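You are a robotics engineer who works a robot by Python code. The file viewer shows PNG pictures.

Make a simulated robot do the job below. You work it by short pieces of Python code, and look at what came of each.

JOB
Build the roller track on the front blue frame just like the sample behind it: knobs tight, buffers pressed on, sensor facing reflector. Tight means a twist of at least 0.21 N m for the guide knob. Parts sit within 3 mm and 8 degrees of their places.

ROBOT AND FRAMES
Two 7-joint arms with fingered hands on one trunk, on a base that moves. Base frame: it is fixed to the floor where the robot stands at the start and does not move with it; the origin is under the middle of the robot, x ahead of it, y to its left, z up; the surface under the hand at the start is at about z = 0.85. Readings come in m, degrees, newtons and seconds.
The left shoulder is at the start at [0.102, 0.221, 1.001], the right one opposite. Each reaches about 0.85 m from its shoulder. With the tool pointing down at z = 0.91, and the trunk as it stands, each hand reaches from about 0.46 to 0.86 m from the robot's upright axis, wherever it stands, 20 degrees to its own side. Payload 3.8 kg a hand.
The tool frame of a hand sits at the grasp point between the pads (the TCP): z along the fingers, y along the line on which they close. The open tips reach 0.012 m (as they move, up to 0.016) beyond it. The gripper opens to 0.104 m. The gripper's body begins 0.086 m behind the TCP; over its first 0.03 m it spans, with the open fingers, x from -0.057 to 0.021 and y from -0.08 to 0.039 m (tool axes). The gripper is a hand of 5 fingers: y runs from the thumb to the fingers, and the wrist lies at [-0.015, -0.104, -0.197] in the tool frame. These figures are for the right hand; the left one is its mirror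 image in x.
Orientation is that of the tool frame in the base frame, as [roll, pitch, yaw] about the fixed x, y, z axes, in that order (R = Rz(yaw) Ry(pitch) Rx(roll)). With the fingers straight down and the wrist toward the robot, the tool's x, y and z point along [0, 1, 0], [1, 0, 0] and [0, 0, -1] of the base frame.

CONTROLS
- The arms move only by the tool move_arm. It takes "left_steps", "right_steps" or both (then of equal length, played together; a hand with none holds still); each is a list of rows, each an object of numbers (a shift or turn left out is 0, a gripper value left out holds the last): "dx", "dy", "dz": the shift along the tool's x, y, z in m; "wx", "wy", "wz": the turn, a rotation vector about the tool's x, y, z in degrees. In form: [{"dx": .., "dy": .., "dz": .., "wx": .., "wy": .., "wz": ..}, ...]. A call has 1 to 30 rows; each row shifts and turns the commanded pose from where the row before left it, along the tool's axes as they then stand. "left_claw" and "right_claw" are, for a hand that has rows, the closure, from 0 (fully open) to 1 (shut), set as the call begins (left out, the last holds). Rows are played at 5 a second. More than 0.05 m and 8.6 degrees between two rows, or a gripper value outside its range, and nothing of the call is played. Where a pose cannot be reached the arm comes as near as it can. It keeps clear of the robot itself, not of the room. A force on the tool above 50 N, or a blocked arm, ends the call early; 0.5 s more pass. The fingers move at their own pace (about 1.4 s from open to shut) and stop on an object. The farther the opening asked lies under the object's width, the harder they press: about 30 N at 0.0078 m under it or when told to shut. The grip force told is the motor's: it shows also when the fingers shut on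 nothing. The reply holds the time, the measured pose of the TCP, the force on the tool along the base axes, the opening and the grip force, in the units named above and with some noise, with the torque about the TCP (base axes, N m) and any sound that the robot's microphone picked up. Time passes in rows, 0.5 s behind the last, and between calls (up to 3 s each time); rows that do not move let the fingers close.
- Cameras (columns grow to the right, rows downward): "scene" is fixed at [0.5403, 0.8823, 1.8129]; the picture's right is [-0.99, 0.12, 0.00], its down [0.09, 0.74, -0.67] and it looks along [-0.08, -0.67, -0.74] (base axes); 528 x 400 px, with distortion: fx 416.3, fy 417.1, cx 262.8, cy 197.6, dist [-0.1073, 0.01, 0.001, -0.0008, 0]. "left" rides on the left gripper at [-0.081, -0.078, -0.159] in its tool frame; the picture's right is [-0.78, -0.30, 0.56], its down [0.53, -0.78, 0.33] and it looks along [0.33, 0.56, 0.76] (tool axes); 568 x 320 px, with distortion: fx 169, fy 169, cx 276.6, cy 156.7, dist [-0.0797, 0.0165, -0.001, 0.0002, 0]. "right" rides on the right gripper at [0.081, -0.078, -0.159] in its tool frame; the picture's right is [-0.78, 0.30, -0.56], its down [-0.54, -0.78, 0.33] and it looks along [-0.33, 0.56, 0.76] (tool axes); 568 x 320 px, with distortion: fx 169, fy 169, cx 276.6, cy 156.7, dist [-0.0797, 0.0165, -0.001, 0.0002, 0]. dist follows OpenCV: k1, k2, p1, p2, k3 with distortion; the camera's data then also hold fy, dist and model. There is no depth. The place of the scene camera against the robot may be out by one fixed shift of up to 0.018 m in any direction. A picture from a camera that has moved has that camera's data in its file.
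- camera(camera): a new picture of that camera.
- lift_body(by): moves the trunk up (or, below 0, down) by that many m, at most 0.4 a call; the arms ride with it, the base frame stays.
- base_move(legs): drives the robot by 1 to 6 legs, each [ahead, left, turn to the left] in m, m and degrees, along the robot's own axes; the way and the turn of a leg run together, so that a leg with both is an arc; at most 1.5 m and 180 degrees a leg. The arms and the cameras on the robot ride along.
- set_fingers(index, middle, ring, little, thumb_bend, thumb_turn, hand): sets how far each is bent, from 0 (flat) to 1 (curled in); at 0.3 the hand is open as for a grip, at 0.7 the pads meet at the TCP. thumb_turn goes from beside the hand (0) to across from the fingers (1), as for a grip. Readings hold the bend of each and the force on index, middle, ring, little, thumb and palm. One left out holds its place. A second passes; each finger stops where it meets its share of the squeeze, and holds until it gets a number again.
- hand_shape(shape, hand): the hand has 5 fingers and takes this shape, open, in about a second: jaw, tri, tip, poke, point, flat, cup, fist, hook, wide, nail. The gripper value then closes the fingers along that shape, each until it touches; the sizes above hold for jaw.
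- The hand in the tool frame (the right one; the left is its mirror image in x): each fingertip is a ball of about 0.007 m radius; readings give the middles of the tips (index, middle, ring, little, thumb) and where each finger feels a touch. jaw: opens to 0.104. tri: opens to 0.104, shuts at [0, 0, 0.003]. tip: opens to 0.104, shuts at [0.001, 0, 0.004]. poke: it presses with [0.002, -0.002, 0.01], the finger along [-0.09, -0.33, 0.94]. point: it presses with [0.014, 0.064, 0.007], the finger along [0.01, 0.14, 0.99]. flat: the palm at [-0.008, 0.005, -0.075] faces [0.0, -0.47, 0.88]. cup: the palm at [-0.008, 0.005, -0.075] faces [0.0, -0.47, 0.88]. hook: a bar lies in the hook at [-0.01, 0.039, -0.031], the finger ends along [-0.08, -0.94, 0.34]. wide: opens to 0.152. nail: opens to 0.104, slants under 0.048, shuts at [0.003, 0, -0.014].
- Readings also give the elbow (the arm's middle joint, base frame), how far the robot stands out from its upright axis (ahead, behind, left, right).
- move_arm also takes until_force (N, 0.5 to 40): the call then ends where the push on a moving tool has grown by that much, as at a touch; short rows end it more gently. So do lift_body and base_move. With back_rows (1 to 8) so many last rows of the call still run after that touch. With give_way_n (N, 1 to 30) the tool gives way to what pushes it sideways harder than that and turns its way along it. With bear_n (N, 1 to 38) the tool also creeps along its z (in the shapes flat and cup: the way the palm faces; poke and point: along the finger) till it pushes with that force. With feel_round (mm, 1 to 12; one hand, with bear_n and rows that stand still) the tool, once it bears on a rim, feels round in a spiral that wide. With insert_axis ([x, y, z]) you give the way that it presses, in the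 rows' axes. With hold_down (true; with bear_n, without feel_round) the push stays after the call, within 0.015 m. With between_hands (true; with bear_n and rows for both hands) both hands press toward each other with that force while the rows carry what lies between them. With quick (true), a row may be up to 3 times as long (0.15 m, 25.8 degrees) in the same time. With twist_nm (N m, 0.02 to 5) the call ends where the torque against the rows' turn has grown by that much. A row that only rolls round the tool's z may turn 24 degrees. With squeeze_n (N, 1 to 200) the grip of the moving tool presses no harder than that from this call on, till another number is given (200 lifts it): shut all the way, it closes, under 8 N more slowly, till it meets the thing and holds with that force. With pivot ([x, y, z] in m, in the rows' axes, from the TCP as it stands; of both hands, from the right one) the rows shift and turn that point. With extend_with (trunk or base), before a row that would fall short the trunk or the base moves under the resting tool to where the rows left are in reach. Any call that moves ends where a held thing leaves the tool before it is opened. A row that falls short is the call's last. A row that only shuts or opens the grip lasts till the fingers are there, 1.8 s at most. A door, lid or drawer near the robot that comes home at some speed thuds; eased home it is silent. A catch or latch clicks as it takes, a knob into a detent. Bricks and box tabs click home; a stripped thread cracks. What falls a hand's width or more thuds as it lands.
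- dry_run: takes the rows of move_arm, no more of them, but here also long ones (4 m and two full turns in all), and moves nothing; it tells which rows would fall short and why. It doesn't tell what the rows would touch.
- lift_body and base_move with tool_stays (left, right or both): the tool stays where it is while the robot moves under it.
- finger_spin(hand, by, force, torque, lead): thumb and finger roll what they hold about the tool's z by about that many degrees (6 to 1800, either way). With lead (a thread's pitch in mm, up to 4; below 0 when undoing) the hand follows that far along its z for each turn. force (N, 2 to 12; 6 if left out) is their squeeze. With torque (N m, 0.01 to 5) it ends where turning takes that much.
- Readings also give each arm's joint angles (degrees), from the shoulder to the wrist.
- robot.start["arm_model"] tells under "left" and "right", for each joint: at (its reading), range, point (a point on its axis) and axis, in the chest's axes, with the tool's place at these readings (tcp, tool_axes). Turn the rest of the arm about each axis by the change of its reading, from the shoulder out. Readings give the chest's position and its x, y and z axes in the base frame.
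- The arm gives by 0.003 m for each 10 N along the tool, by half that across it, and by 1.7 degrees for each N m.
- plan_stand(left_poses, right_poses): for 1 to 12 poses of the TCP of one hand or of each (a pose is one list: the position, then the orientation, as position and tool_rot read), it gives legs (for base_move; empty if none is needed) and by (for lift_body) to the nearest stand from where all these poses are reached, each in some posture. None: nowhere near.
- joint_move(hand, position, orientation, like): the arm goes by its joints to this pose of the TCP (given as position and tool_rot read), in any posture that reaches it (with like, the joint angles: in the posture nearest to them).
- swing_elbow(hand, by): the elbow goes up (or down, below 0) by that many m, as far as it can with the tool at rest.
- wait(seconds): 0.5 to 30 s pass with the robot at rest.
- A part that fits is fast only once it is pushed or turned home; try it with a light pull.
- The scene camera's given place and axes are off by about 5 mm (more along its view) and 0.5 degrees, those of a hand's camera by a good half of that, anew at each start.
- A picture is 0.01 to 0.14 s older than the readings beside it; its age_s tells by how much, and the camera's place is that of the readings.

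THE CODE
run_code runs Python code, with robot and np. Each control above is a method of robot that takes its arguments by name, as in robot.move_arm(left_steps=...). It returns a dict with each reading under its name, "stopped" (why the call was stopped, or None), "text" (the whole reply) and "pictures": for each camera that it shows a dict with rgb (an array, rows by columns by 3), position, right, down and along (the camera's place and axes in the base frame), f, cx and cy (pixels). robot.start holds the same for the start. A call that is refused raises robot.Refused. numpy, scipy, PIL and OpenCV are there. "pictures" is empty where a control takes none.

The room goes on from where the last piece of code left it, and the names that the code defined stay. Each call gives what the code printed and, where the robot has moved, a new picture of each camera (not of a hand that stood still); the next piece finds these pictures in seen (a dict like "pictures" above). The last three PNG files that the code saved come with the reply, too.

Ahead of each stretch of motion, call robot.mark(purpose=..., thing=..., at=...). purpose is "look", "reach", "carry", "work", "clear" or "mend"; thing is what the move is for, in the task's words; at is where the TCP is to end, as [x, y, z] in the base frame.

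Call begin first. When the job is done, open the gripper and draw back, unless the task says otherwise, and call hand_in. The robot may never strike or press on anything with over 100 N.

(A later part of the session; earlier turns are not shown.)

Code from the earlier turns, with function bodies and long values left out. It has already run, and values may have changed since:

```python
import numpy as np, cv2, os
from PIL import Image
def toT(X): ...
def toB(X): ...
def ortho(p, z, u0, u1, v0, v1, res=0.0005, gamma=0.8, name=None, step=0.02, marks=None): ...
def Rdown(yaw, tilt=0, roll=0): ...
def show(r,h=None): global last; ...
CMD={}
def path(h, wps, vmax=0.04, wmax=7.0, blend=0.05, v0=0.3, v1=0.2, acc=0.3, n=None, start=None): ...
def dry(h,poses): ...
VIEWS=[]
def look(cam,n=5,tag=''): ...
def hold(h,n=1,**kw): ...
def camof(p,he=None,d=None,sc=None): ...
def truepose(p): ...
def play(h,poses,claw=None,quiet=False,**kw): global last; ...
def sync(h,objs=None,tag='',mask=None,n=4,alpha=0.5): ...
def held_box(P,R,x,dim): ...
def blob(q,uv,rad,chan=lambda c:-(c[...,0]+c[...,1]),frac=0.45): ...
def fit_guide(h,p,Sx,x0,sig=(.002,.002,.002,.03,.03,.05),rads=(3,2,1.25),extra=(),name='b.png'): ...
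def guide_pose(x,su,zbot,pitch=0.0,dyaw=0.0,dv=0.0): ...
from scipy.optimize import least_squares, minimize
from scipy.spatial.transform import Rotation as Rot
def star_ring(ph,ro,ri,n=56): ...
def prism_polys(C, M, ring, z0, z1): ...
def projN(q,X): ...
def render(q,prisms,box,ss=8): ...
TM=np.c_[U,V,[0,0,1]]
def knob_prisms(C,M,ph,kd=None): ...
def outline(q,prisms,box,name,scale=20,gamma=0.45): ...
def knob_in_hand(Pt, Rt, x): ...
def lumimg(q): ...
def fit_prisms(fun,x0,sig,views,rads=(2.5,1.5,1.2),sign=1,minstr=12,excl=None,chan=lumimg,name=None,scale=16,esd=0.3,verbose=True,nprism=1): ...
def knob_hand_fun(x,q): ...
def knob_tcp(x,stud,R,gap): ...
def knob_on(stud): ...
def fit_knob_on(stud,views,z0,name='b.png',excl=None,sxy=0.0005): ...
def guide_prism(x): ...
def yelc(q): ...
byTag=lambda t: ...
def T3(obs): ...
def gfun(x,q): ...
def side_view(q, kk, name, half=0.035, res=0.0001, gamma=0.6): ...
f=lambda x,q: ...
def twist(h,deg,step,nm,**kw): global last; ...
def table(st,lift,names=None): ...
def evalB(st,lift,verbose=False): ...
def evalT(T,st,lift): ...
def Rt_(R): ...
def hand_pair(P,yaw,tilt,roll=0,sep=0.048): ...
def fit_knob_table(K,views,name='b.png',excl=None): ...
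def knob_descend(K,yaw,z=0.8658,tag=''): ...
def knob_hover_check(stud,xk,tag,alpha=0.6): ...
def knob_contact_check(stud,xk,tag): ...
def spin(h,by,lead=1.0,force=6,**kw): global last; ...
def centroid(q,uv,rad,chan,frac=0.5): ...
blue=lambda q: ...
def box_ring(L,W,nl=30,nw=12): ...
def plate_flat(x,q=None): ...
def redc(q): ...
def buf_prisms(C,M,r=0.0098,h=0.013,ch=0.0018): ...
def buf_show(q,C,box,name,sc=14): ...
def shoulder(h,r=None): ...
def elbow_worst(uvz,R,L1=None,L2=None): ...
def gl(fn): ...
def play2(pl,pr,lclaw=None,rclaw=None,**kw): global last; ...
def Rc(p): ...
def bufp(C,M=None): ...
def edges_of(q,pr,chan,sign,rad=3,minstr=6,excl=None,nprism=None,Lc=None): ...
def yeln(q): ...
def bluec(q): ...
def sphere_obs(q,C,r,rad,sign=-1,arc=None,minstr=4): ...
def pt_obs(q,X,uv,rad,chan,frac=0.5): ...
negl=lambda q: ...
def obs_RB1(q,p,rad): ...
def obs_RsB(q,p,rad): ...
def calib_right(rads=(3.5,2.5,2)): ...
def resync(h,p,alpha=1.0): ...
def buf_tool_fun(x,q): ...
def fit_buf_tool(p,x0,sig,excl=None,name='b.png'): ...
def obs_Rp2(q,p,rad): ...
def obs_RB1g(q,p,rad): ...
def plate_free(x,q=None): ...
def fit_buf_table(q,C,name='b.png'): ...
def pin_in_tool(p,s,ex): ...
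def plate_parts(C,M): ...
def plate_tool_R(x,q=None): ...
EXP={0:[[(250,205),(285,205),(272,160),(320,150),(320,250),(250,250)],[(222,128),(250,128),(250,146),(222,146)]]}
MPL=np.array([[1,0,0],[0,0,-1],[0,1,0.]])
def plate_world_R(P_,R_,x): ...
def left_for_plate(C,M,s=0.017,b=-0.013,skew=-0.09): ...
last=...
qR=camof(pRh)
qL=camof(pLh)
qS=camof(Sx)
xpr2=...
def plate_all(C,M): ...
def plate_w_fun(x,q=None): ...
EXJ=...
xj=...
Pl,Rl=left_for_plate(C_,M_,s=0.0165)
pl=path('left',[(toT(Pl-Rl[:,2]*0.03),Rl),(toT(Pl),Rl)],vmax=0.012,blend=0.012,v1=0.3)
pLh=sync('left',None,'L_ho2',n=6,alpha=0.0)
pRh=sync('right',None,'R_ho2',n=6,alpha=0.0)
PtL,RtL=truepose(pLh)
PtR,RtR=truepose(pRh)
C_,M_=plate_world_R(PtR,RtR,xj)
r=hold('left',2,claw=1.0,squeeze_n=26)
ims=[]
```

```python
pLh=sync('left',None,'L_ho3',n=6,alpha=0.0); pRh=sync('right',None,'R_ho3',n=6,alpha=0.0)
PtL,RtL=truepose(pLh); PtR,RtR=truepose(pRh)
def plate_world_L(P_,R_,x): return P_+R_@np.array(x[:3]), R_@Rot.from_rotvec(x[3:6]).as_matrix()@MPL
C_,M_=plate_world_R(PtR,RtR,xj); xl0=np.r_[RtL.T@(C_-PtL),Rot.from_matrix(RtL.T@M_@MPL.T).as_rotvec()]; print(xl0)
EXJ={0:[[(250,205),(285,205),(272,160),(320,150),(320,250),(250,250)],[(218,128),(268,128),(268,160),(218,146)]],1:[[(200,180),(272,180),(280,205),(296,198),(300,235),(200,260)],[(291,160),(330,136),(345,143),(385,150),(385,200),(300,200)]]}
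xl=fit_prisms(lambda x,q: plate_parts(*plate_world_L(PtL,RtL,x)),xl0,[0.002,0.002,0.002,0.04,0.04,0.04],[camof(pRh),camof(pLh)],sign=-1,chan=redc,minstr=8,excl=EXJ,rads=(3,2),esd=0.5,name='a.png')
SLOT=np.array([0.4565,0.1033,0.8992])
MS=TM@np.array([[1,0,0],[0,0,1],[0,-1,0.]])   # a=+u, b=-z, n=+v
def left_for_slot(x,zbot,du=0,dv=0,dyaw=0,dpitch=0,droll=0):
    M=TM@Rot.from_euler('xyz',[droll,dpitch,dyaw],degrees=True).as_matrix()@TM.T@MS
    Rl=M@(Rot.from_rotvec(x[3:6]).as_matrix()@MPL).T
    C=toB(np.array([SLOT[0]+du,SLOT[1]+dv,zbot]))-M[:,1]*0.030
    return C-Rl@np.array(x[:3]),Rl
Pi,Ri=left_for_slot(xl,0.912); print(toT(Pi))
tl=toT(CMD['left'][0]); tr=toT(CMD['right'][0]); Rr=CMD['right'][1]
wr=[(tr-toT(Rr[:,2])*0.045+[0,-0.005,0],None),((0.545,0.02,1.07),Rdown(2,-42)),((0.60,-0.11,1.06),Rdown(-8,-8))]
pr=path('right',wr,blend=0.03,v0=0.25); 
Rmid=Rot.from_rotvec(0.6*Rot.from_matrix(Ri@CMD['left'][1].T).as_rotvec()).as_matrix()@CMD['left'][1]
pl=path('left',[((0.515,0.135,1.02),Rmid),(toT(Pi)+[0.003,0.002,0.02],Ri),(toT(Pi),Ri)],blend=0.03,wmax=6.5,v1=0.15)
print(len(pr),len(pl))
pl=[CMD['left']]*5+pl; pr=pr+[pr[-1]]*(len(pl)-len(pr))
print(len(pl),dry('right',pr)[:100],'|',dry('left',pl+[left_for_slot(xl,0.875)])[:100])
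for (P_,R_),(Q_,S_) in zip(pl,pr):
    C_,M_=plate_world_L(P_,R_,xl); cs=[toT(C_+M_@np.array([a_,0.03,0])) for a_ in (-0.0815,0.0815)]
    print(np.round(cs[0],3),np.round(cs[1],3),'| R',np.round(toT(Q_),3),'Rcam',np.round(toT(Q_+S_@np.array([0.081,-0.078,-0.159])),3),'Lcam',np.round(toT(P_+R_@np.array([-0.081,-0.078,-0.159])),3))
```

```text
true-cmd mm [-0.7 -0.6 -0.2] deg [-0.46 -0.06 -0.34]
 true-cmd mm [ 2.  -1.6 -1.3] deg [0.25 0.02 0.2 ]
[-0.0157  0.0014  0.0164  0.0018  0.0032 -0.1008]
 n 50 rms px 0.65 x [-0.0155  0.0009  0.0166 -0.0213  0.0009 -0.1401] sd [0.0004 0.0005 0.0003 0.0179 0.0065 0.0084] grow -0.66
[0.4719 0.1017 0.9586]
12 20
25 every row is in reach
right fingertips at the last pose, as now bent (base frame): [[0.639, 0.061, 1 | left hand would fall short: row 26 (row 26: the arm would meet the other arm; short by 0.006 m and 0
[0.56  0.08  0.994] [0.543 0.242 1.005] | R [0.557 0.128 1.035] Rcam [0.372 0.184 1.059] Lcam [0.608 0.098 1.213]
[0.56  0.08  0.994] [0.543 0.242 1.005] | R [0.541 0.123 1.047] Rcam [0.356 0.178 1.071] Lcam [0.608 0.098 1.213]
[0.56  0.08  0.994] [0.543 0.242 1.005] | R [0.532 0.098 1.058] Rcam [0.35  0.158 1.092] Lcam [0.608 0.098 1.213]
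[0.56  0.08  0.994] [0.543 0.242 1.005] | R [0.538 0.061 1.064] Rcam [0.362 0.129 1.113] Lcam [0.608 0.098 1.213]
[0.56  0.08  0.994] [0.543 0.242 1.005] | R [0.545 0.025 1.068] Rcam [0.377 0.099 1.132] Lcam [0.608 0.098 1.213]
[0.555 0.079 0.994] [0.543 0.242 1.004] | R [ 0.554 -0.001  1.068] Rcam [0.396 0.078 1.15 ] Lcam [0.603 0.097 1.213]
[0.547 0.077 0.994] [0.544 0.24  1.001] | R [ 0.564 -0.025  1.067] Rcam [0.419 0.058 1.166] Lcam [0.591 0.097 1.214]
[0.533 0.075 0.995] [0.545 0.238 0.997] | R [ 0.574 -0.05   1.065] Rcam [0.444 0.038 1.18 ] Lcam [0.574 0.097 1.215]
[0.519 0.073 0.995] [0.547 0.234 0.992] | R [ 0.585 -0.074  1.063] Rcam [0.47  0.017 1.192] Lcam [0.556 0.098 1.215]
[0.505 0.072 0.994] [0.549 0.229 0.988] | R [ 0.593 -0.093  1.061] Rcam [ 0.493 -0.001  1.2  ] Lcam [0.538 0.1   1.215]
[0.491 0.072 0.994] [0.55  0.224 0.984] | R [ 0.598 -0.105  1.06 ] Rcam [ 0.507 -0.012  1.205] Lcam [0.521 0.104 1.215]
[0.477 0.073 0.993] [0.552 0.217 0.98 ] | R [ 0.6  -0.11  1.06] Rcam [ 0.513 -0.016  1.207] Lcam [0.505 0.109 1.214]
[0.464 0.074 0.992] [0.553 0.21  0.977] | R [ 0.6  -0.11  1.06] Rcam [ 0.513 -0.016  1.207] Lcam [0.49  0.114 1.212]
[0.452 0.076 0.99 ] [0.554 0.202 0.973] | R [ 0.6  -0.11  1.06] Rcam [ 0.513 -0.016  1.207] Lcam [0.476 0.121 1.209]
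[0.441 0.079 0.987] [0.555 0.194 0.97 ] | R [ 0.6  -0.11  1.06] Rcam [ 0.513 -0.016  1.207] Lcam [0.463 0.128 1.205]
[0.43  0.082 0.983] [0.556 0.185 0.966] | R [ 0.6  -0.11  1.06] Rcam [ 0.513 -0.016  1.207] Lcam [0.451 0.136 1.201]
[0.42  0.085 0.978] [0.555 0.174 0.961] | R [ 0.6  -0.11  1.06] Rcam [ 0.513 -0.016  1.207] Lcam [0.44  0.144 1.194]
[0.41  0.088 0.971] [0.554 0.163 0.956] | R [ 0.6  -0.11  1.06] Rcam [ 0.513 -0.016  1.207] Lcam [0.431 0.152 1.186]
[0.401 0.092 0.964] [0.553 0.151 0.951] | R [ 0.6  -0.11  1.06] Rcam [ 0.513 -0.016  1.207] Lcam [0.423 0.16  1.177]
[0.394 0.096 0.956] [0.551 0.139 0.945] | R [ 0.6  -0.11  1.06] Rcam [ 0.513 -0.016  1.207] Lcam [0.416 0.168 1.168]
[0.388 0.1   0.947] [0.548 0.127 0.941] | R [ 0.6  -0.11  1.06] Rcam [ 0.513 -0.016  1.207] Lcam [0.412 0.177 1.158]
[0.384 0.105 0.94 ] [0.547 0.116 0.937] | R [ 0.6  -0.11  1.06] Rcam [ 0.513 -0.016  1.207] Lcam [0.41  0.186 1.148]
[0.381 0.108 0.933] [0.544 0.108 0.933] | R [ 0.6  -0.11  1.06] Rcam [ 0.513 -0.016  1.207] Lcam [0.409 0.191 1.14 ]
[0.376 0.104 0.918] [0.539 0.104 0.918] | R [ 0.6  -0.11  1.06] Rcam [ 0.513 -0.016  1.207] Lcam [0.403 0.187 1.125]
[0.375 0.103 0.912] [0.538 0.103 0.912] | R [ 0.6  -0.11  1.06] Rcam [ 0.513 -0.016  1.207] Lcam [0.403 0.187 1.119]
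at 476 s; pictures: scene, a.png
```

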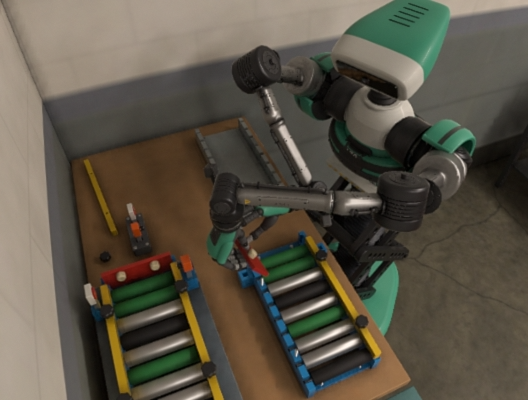

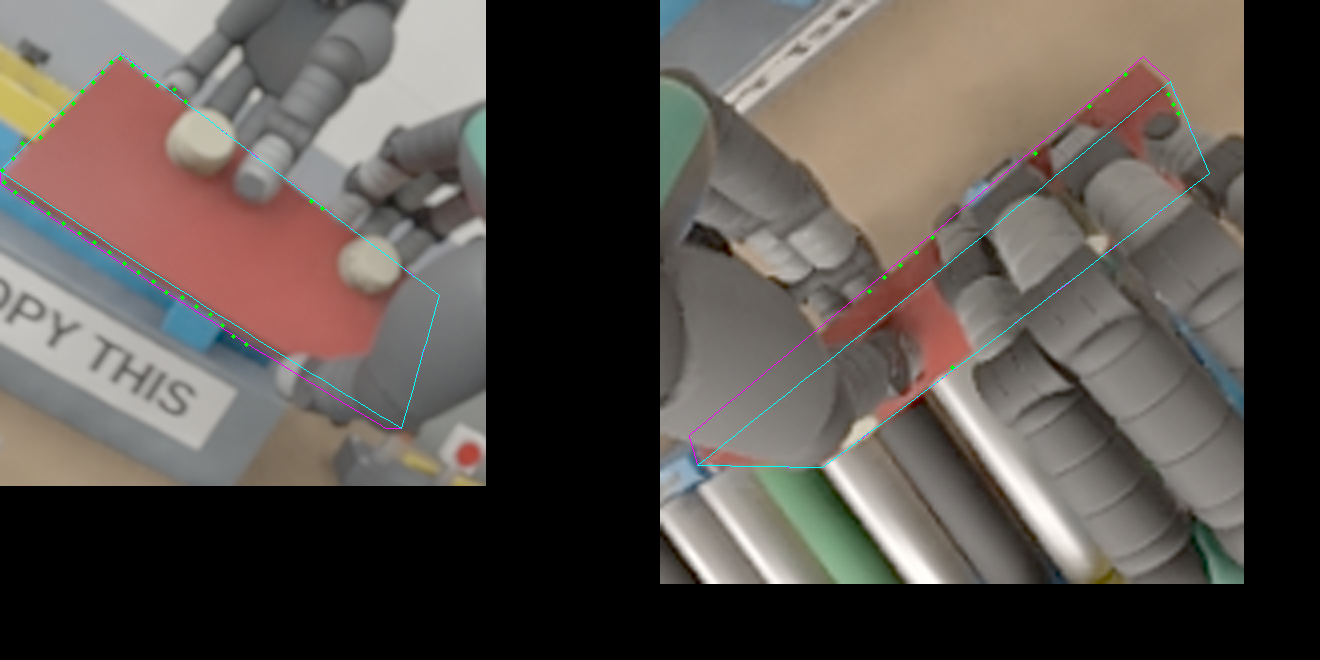

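```python
robot.mark(purpose='clear',thing='stop plate',at=[float(a) for a in toB(np.array([0.60,-0.11,1.06]))])
r=hold('right',1,claw=0.24); show(r,'left')
if r['right_grip_width']>0.07 and r['left_grasp_force']>15:
    robot.mark(purpose='carry',thing='stop plate',at=[float(a) for a in left_for_slot(xl,0.875)[0]])
    r=play2(pl,pr)
    print(r['left_touch'])
    pLh=sync('left',None,'L_slot',n=10,alpha=0.0); pRh=sync('right',None,'R_slot',n=10,alpha=0.6); Sx=look('scene',10)
    PtL,RtL=truepose(pLh); C_,M_=plate_world_L(PtL,RtL,xl)
    outline(camof(pLh),plate_all(C_,M_),(220,110,385,250),'a.png',7,0.6)
    outline(camof(Sx),plate_all(C_,M_),(230,205,320,275),'c.png',12,0.6)
```

```text
t 477.7 stopped: None
right uvz [0.5665 0.1298 1.0292] F [ 0.6  0.7 -0.4] T [-0.03  0.01  0.  ] w 0.0762 gf 0.1 ff [0.0, 0.1, 0.0, 0.1, 0.0, 0.1] q [131.6, -0.2, -131.9, 120.8, -151.8, 103.0, -39.2] elb [ 0.413 -0.129  1.298]
 rows 1 err mm [ 1.5 -0.2 -0.8] deg [0.3  0.04 0.2 ]
left_mean force: [-0.41, -0.1, -0.01] |left_touch: [[-0.0059, 0.0062, 0.0038], [0.0092, 0.0021, 0.0046], [0.0258, -0.0029, -0.0011], -, [-0.0018, -0.0044, 0.0017]] |right_mean force: [0.33, 0.1, -0.83]
t 477.7 stopped: None
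left uvz [0.5775 0.1763 1.0369] F [0.4 0.1 0.5] T [ 0.03 -0.02 -0.02] w 0.0029 gf 26.5 ff [15.3, 7.4, 2.5, 0.0, 23.5, 0.0] q [119.3, 15.3, -107.5, 62.7, 114.0, -88.6, 28.3] elb [0.309 0.329 1.252]
t 483.8 stopped: None
left uvz [0.4712 0.1029 0.9613] F [-0.5  0.2  0.5] T [-0.02 -0.01  0.02] w 0.0026 gf 26.1 ff [14.2, 6.2, 2.4, 0.1, 22.4, 0.0] q [99.1, 37.9, -89.0, 101.2, 119.9, -68.9, -55.1] elb [0.26  0.428 1.149]
t 483.8 stopped: None
right uvz [ 0.6005 -0.1106  1.0576] F [-0.1  0.7  0. ] T [-0.01 -0.03  0.02] w 0.0762 gf 0.0 ff [0.0, 0.1, 0.1, 0.1, 0.0, 0.1] q [142.6, 61.4, -119.8, 128.4, -113.2, 82.9, -91.5] elb [ 0.363 -0.418  1.25 ]
[[-0.0033, 0.0059, 0.0037], [0.0098, 0.0021, 0.0042], [0.0253, -0.0025, -0.0032], None, [0.0026, -0.0055, 0.0024]]
 true-cmd mm [-0.   0.8  2.9] deg [-0.37 -0.23 -0.06]
 true-cmd mm [ 0.5 -0.6 -2.4] deg [ 0.04 -0.07  0.06]
at 484 s; pictures: scene, right, left, a.png, c.png
```

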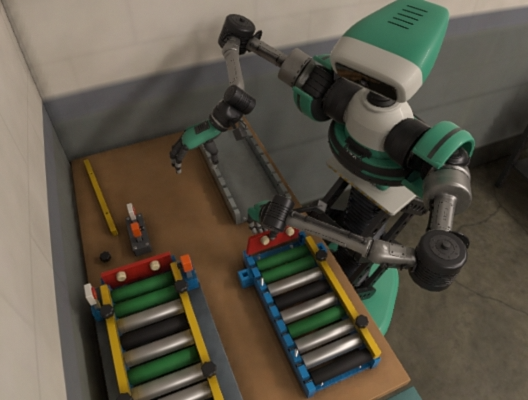

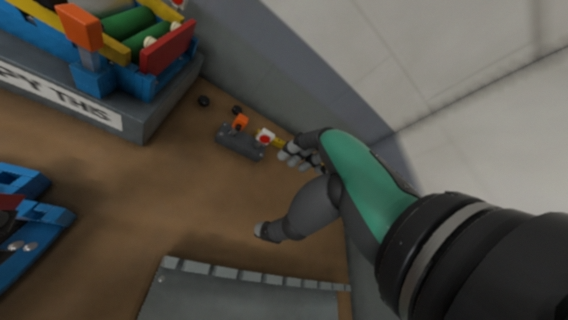

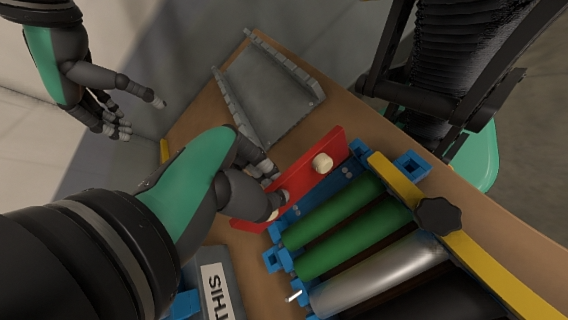

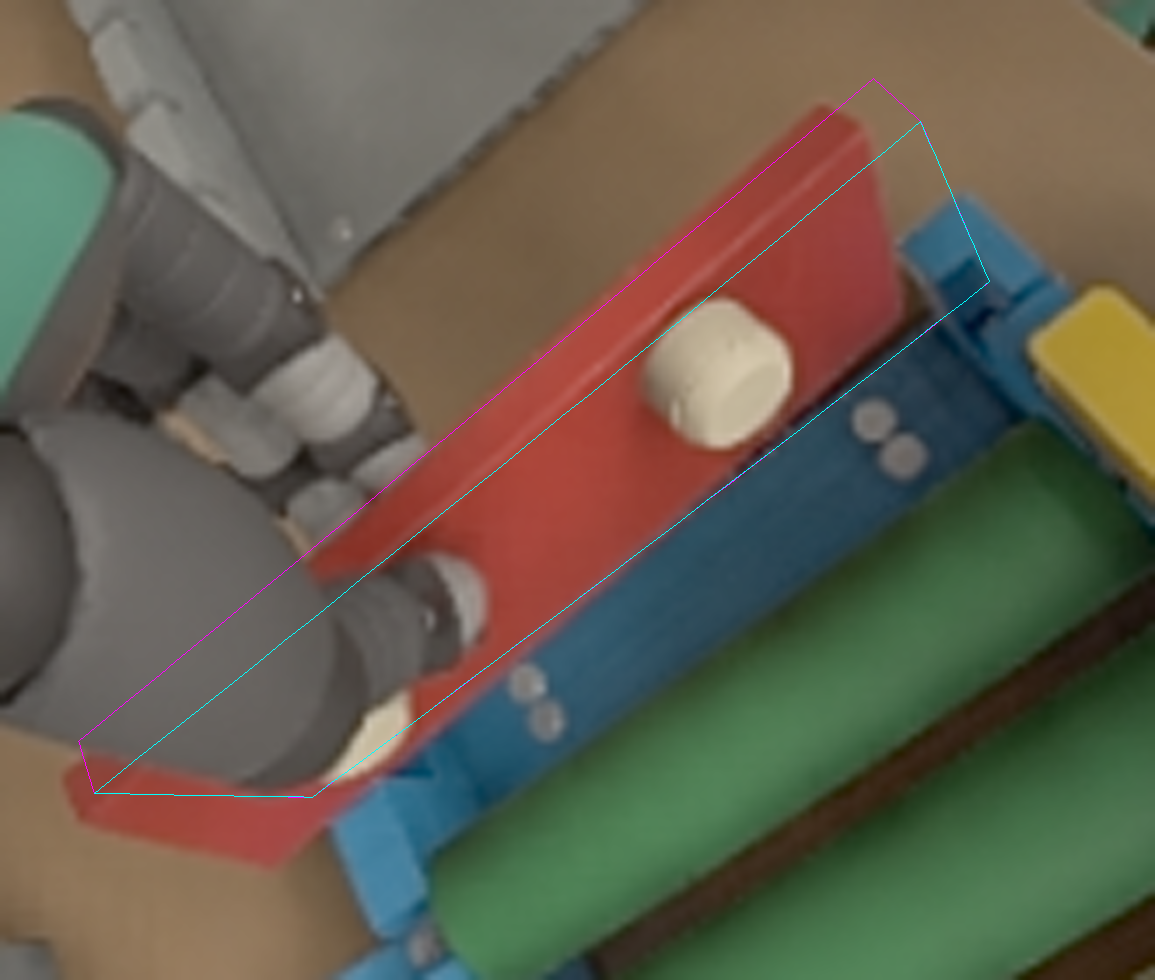

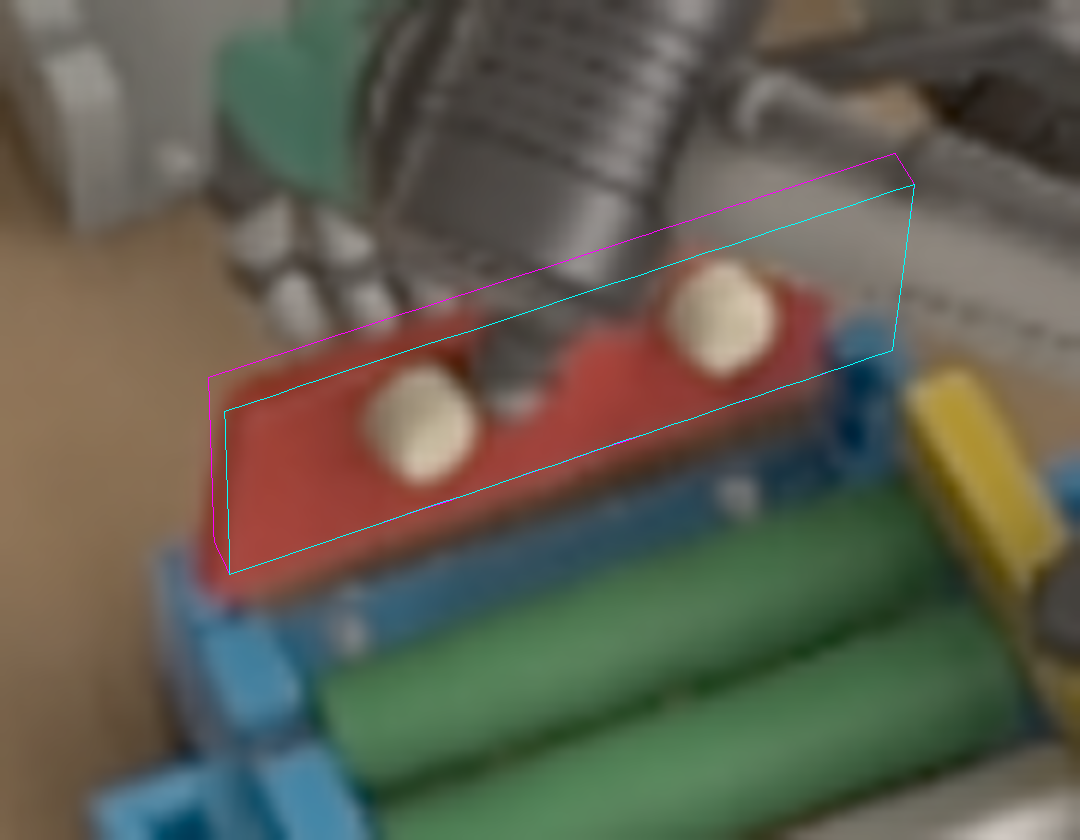

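```python
qL=camof(pLh); qS=camof(Sx)
# corners and buffers picked by eye give the start
def plate_pts(x,P_,R_):
    C,M=plate_world_L(P_,R_,x)
    L_=np.array([[-0.0815,-0.03,-0.005],[-0.0815,-0.03,0.005],[-0.0815,0.03,0.005],[0.0815,-0.03,0.005],[0.0815,0.03,0.005],[0.0815,-0.03,-0.005],[-0.04,-0.0155,0.013],[0.04,-0.0155,0.013]])
    return C+L_@M.T
cv=lambda px,py,x0,y0,s:(x0+px/s-0.5,y0+py/s-0.5)
oL={0:cv(820,103,220,110,7),1:cv(864,127,220,110,7),2:cv(903,312,220,110,7),3:cv(80,823,220,110,7),4:cv(277,868,220,110,7),5:cv(61,777,220,110,7)}
oS={6:cv(722,315,230,205,12),7:cv(421,425,230,205,12),4:cv(225,603,230,205,12)}
def rf(x):
    X=plate_pts(x,PtL,RtL); a=projN(qL,X); b=projN(qS,X)
    return np.r_[np.concatenate([a[k]-np.array(v) for k,v in oL.items()]),np.concatenate([b[k]-np.array(v) for k,v in oS.items()])]
s=least_squares(rf,xl,x_scale=1e-2); print(s.x.round(4),s.fun.round(1))
EXL={0:[[(200,180),(262,170),(282,168),(284,176),(264,192),(262,200),(275,218),(266,224),(230,219),(200,219)]],1:[[(262,205),(330,205),(330,236),(297,236),(270,234)]]}
xl2=fit_prisms(lambda x,q: plate_parts(*plate_world_L(PtL,RtL,x)),s.x,[0.002,0.002,0.002,0.04,0.04,0.04],[qL,qS],sign=-1,chan=redc,minstr=8,excl=EXL,rads=(2.5,1.5),esd=0.5,name='a.png')
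def plate_report(x,P_,R_):
    C,M=plate_world_L(P_,R_,x)
    for a_ in (-0.0815,0.0815): print(' bottom corner',np.round((toT(C+M@np.array([a_,0.03,0]))-(SLOT+[a_,0,0]))*1000,1))
    print(' rot vs slot deg (u,v,z)',np.round(toT(np.degrees(Rot.from_matrix(M@MS.T).as_rotvec())),1))
plate_report(xl2,PtL,RtL)
```

```text
[-0.0094  0.0034  0.0234  0.0384  0.179  -0.2984] [-0.3 -0.6  0.2  0.2  0.1  0.3  0.3  0.4  0.1  0.1 -0.1 -0.4  0.2  0.1  0.3 -0.  -0.9 -0.2]
 n 93 rms px 0.45 x [-0.0095  0.0022  0.023   0.0652  0.1545 -0.2845] sd [0.0004 0.0004 0.0008 0.0094 0.0129 0.007 ] grow -0.15
 bottom corner [ 12.4 -10.   -3.9]
 bottom corner [ 8.6 12.2 23.4]
 rot vs slot deg (u,v,z) [ 3.9 -9.4  8.2]
at 484 s; pictures: a.png
```

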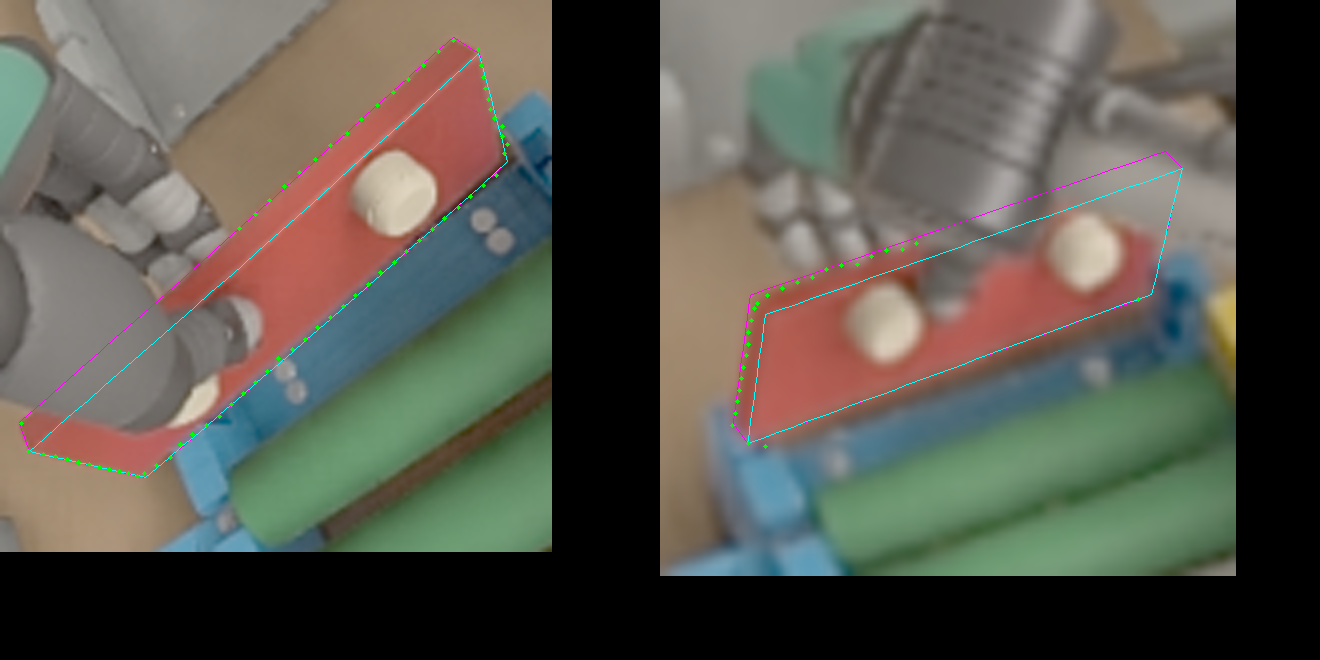

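```python
xl=xl2
resync('left',pLh,0.7)
Pi,Ri=left_for_slot(xl,0.9055)
P0_,R0_=CMD['left']; Rmid=Rot.from_rotvec(0.5*Rot.from_matrix(Ri@R0_.T).as_rotvec()).as_matrix()@R0_
pl=path('left',[(toT((P0_+Pi)/2)+[0.002,0,0.009],Rmid),(toT(Pi),Ri)],blend=0.006,vmax=0.008,wmax=3,v0=0.5,v1=0.4)
print(len(pl),dry('left',pl+[left_for_slot(xl,0.875)])[:60])
for P_,R_ in pl:
    C_,M_=plate_world_L(P_,R_,xl); print([np.round((toT(C_+M_@np.array([a_,0.03,0]))-(SLOT+[a_,0,0]))*1000,1).tolist() for a_ in (-0.0815,0.0815)])
r=play('left',pl,until_force=4)
def plate_measure(x0,tag):
    pL_=sync('left',None,tag,n=10,alpha=0.0); S_=look('scene',8); P_,R_=truepose(pL_)
    x=fit_prisms(lambda x,q: plate_parts(*plate_world_L(P_,R_,x)),x0,[0.0015,0.0015,0.0015,0.03,0.03,0.03],[camof(pL_),camof(S_)],sign=-1,chan=redc,minstr=8,excl=EXL,rads=(3,2,1.5),esd=0.5,name='a.png')
    plate_report(x,P_,R_); return pL_,x
pLh,xl3=plate_measure(xl,'L_slot2')
qL=camof(pLh)
slotp=[prism_polys(toB(SLOT),TM,box_ring(0.1654,0.0115),-0.0001,0)]
outline(qL,slotp,(225,115,385,255),'b.png',8,0.6);
```

```text
resync mm [-0.   0.8  2.9] deg [-0.37 -0.23 -0.06]
6 every row is in reach
left fingertips at the last pose, as n
[[11.2, -9.1, -1.4], [8.2, 10.6, 22.6]]
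[[9.5, -7.4, 3.7], [7.6, 8.5, 22.7]]
[[6.9, -5.2, 7.7], [6.1, 5.7, 20.5]]
[[3.7, -2.8, 8.0], [3.5, 3.0, 14.7]]
[[1.3, -1.0, 6.9], [1.3, 1.1, 9.3]]
[[-0.0, 0.0, 6.3], [-0.0, 0.0, 6.3]]
t 485.4 stopped: None
left uvz [0.4685 0.1025 0.957 ] F [-0.4  0.8  0.3] T [ 0.   -0.07  0.01] w 0.0025 gf 25.8 ff [13.4, 6.7, 2.8, 0.1, 23.1, 0.1] q [95.0, 31.7, -87.9, 88.9, 129.0, -79.7, -65.5] elb [0.282 0.405 1.139]
 rows 6 err mm [-1.4 -1.1  0.4] deg [ 0.    0.11 -0.3 ]
left_touch: [[-0.0041, 0.0053, 0.004], [0.0098, 0.0025, 0.0042], [0.0257, -0.001, -0.0016], -, [0.0021, -0.0056, 0.002]]
 true-cmd mm [-0.8 -1.4 -0.2] deg [-0.01  0.15 -0.29]
 n 64 rms px 0.5 x [-0.0106  0.0009  0.0234  0.065   0.1757 -0.2277] sd [0.0004 0.0008 0.0014 0.0114 0.0181 0.0096] grow -0.03
 bottom corner [-0.8  4.9  4.1]
 bottom corner [-1.2 -5.   7.4]
 rot vs slot deg (u,v,z) [-0.5 -1.1 -3.5]
at 485 s; pictures: scene, left, a.png, b.png
```

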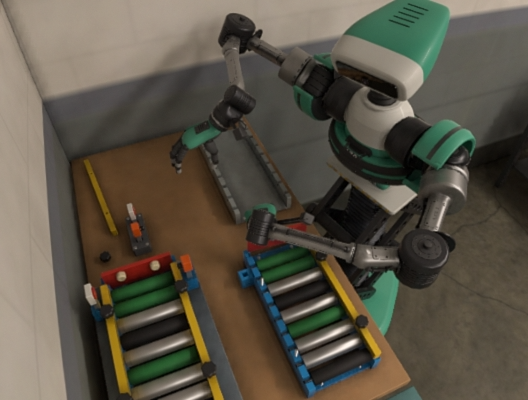

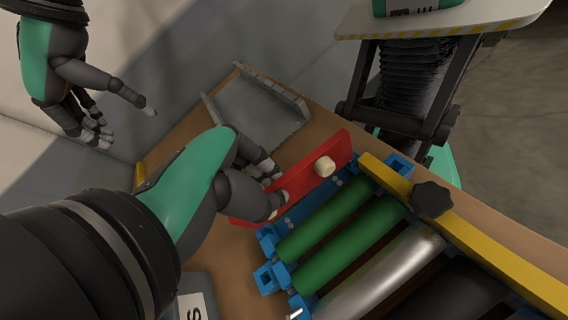

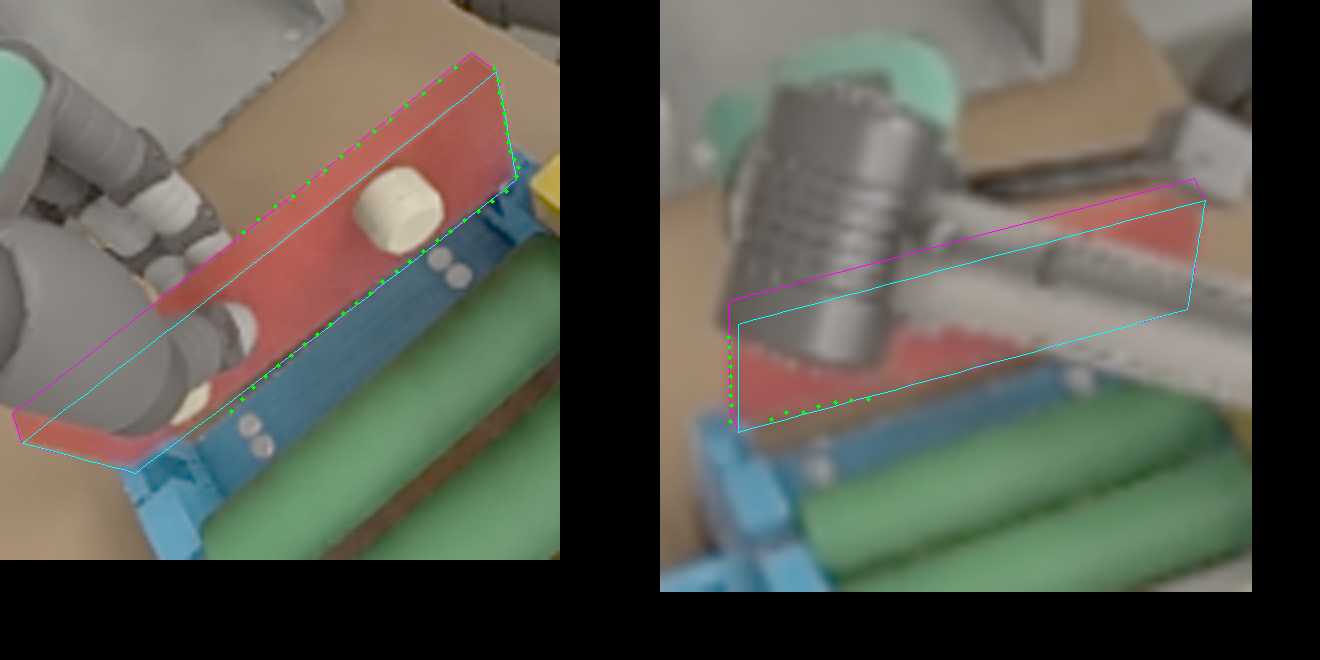

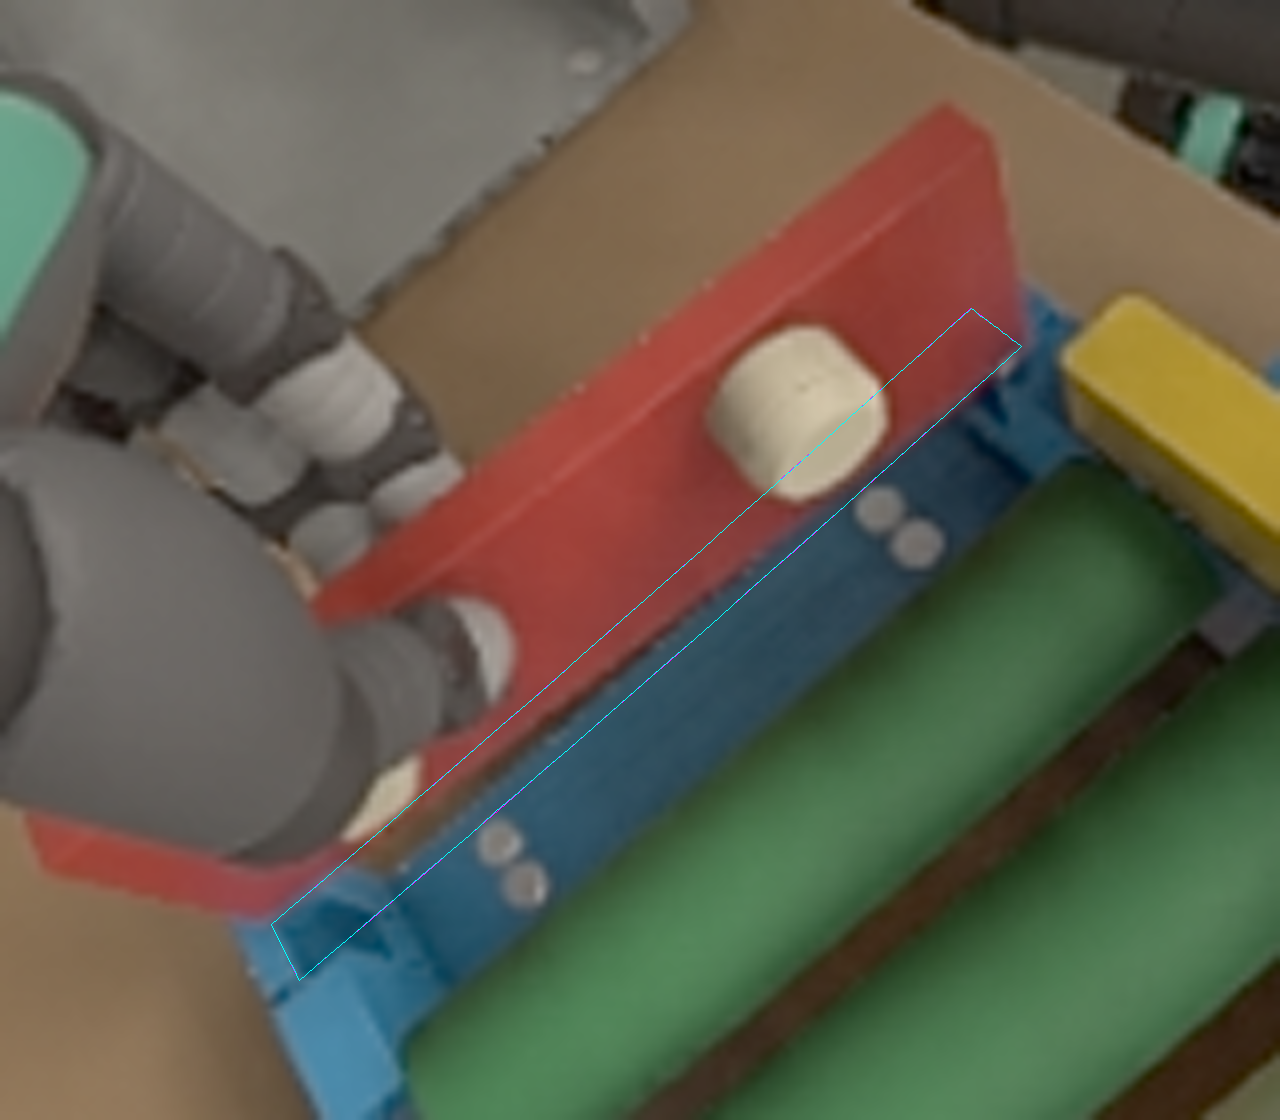

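```python
xl=xl3
resync('left',pLh,0.5)
Pi,Ri=left_for_slot(xl,0.9035)
pl=path('left',[(toT(Pi),Ri)],n=3)
r=play('left',pl,until_force=3)
pLh,xl4=plate_measure(xl,'L_slot3')
outline(camof(pLh),slotp,(225,115,385,255),'b.png',8,0.6);
```

```text
resync mm [-0.8 -1.4 -0.2] deg [-0.01  0.15 -0.29]
t 486.5 stopped: None
left uvz [0.469  0.1013 0.955 ] F [-0.9 -0.3 -0.4] T [-0.01  0.01  0.  ] w 0.0023 gf 26.3 ff [11.7, 5.7, 5.0, 0.5, 23.3, 0.0] q [94.9, 32.5, -88.1, 89.6, 128.7, -77.9, -62.3] elb [0.278 0.406 1.139]
 rows 3 err mm [-2.1 -1.4  0.4] deg [ 0.04 -0.16  0.18]
left_touch: [[-0.0114, 0.0032, 0.0029], [0.0111, 0.0009, 0.0044], [0.0265, 0.0013, -0.0004], [0.0428, 0.0002, -0.012], [0.0017, -0.0072, 0.0026]]
 true-cmd mm [-0.4 -0.9  0.6] deg [-0.04 -0.2   0.17]
 n 24 rms px 0.62 x [-0.0105  0.0009  0.0232  0.0695  0.1658 -0.2263] sd [0.0009 0.0009 0.0014 0.0273 0.0289 0.0164] grow 0.0
 bottom corner [-0.4 -0.9  5.5]
 bottom corner [-0.4 -0.8  4.5]
 rot vs slot deg (u,v,z) [0.3 0.3 0. ]
at 487 s; pictures: scene, left, a.png, b.png
```

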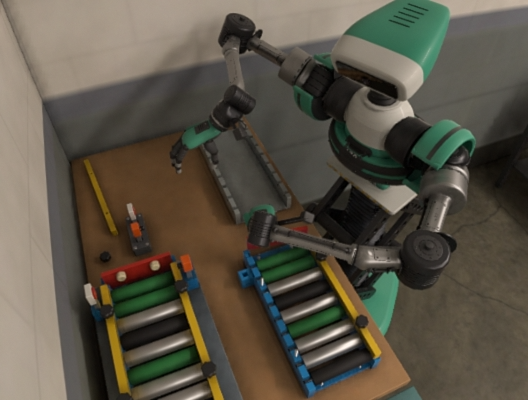

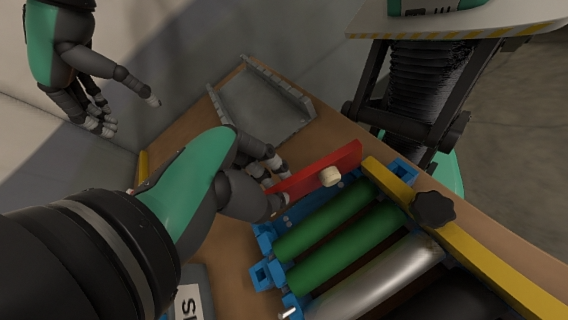

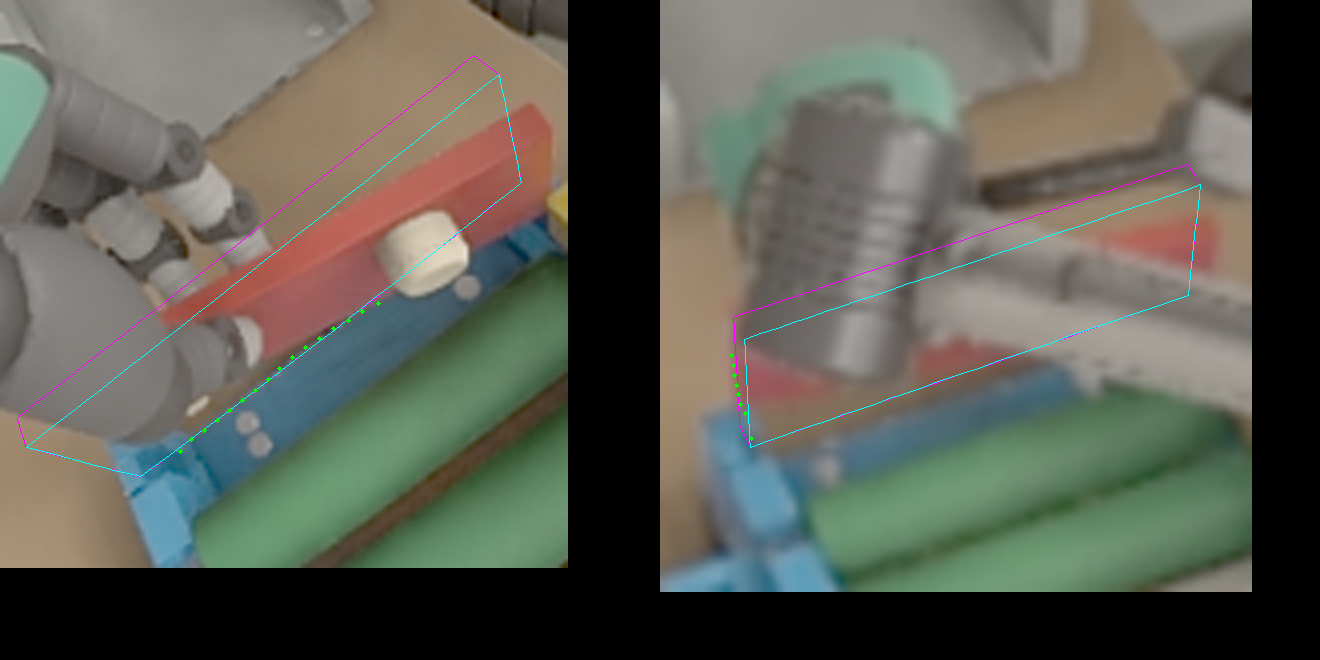

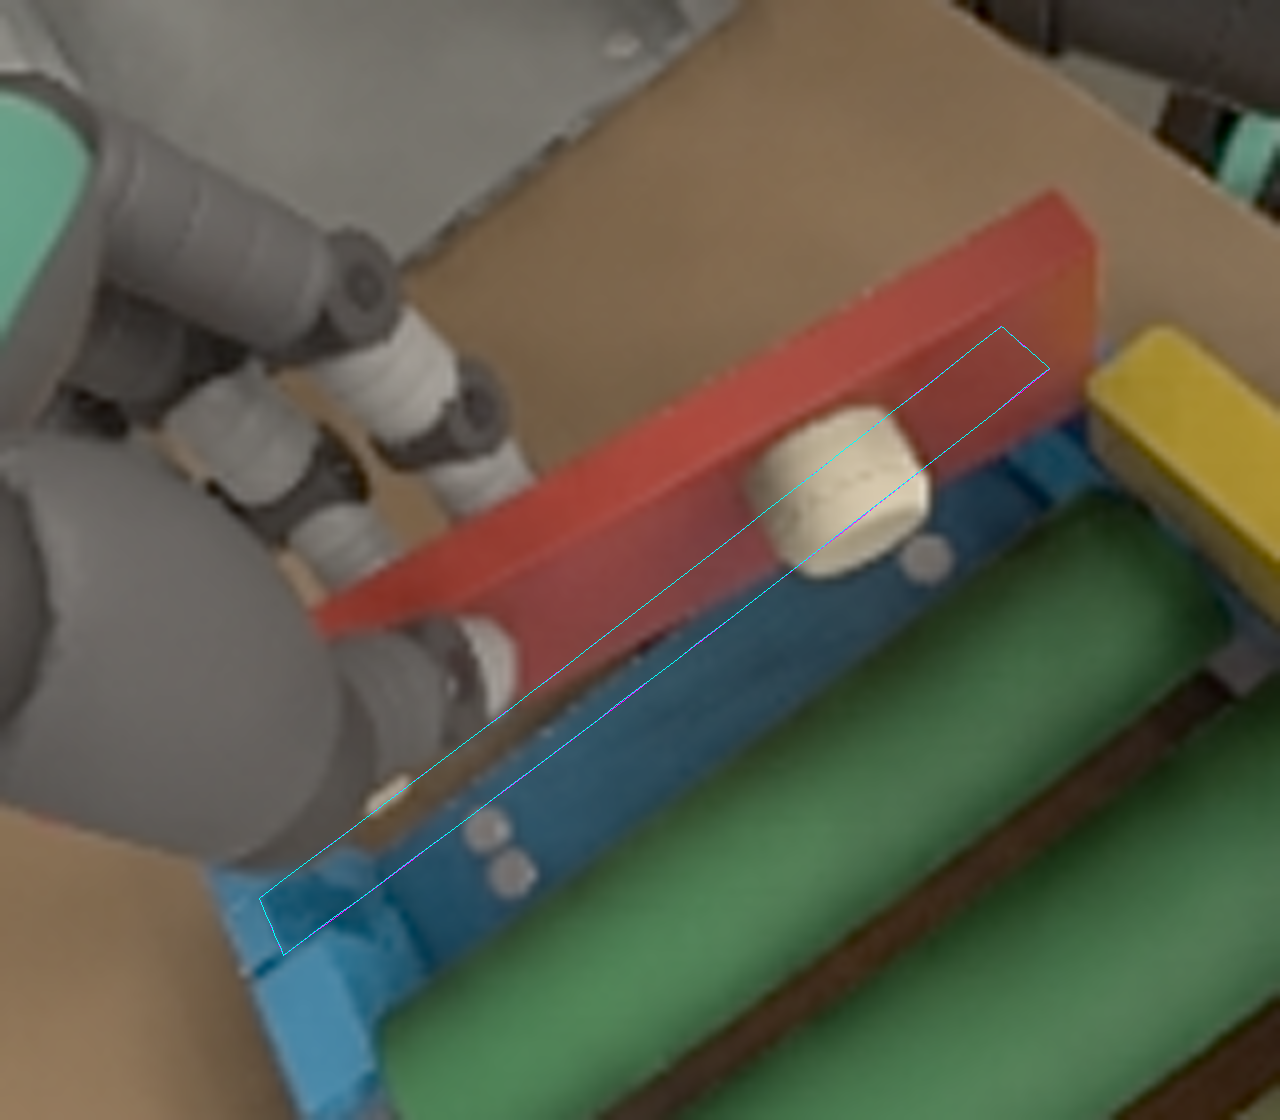

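```python
PtL,RtL=truepose(pLh); qL=camof(pLh); qS=camof(VIEWS[-1])
oL={0:cv(1054,188,225,115,8),1:cv(1098,240,225,115,8),2:cv(1098,402,225,115,8),6:cv(838,492,225,115,8)}
def rf(x):
    X=plate_pts(x,PtL,RtL); a=projN(qL,X)
    C,M=plate_world_L(np.zeros(3),np.eye(3),x)
    tch=[(M.T@(np.array(t_)-C))[2]-n_ for t_,n_ in zip([last['left_touch'][i] for i in (0,1,2,4)],(-0.0045,-0.0045,-0.0045,0.0045))]
    return np.r_[np.concatenate([a[k]-np.array(v) for k,v in oL.items()]),np.array(tch)/0.002,(x-xl)/np.array([0.005]*3+[0.3]*3)]
s=least_squares(rf,xl,x_scale=1e-2); print(s.x.round(4),s.fun.round(1))
EXL={0:[[(200,180),(262,170),(286,168),(293,176),(266,192),(288,192),(290,204),(275,218),(266,224),(230,260),(200,260)],[(318,165),(343,165),(343,189),(318,189)]],1:[[(230,205),(275,205),(285,222),(320,232),(320,250),(280,238),(270,246),(250,240)]]}
xl4=fit_prisms(lambda x,q: plate_parts(*plate_world_L(PtL,RtL,x)),s.x,[0.002,0.002,0.002,0.04,0.04,0.04],[qL,qS],sign=-1,chan=redc,minstr=8,excl=EXL,rads=(2.5,1.5),esd=0.5,name='a.png')
plate_report(xl4,PtL,RtL); print(last['left_fingertips'])
```

```text
[-0.0118 -0.0009  0.023  -0.0544  0.1426 -0.0209] [-0.4 -0.8  0.1  0.3 -0.2  0.1  0.6  0.7 -0.4  0.6  0.2  0.2 -0.2 -0.4 -0.1 -0.4 -0.1  0.7]
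 n 54 rms px 0.36 x [-0.0116 -0.0015  0.0243 -0.0406  0.1744 -0.0385] sd [0.0005 0.0009 0.0019 0.0114 0.0216 0.0103] grow -0.01
 bottom corner [-0.  12.3  3.6]
 bottom corner [ -2.6 -16.3   4.7]
 rot vs slot deg (u,v,z) [ -7.    0.2 -10.1]
[[-0.0107, 0.0062, 0.003], [0.0109, 0.0069, 0.0038], [0.0276, 0.0047, -0.0009], [0.0427, 0.0051, -0.0115], [0.0018, -0.0134, 0.0031]]
at 487 s; pictures: a.png
```

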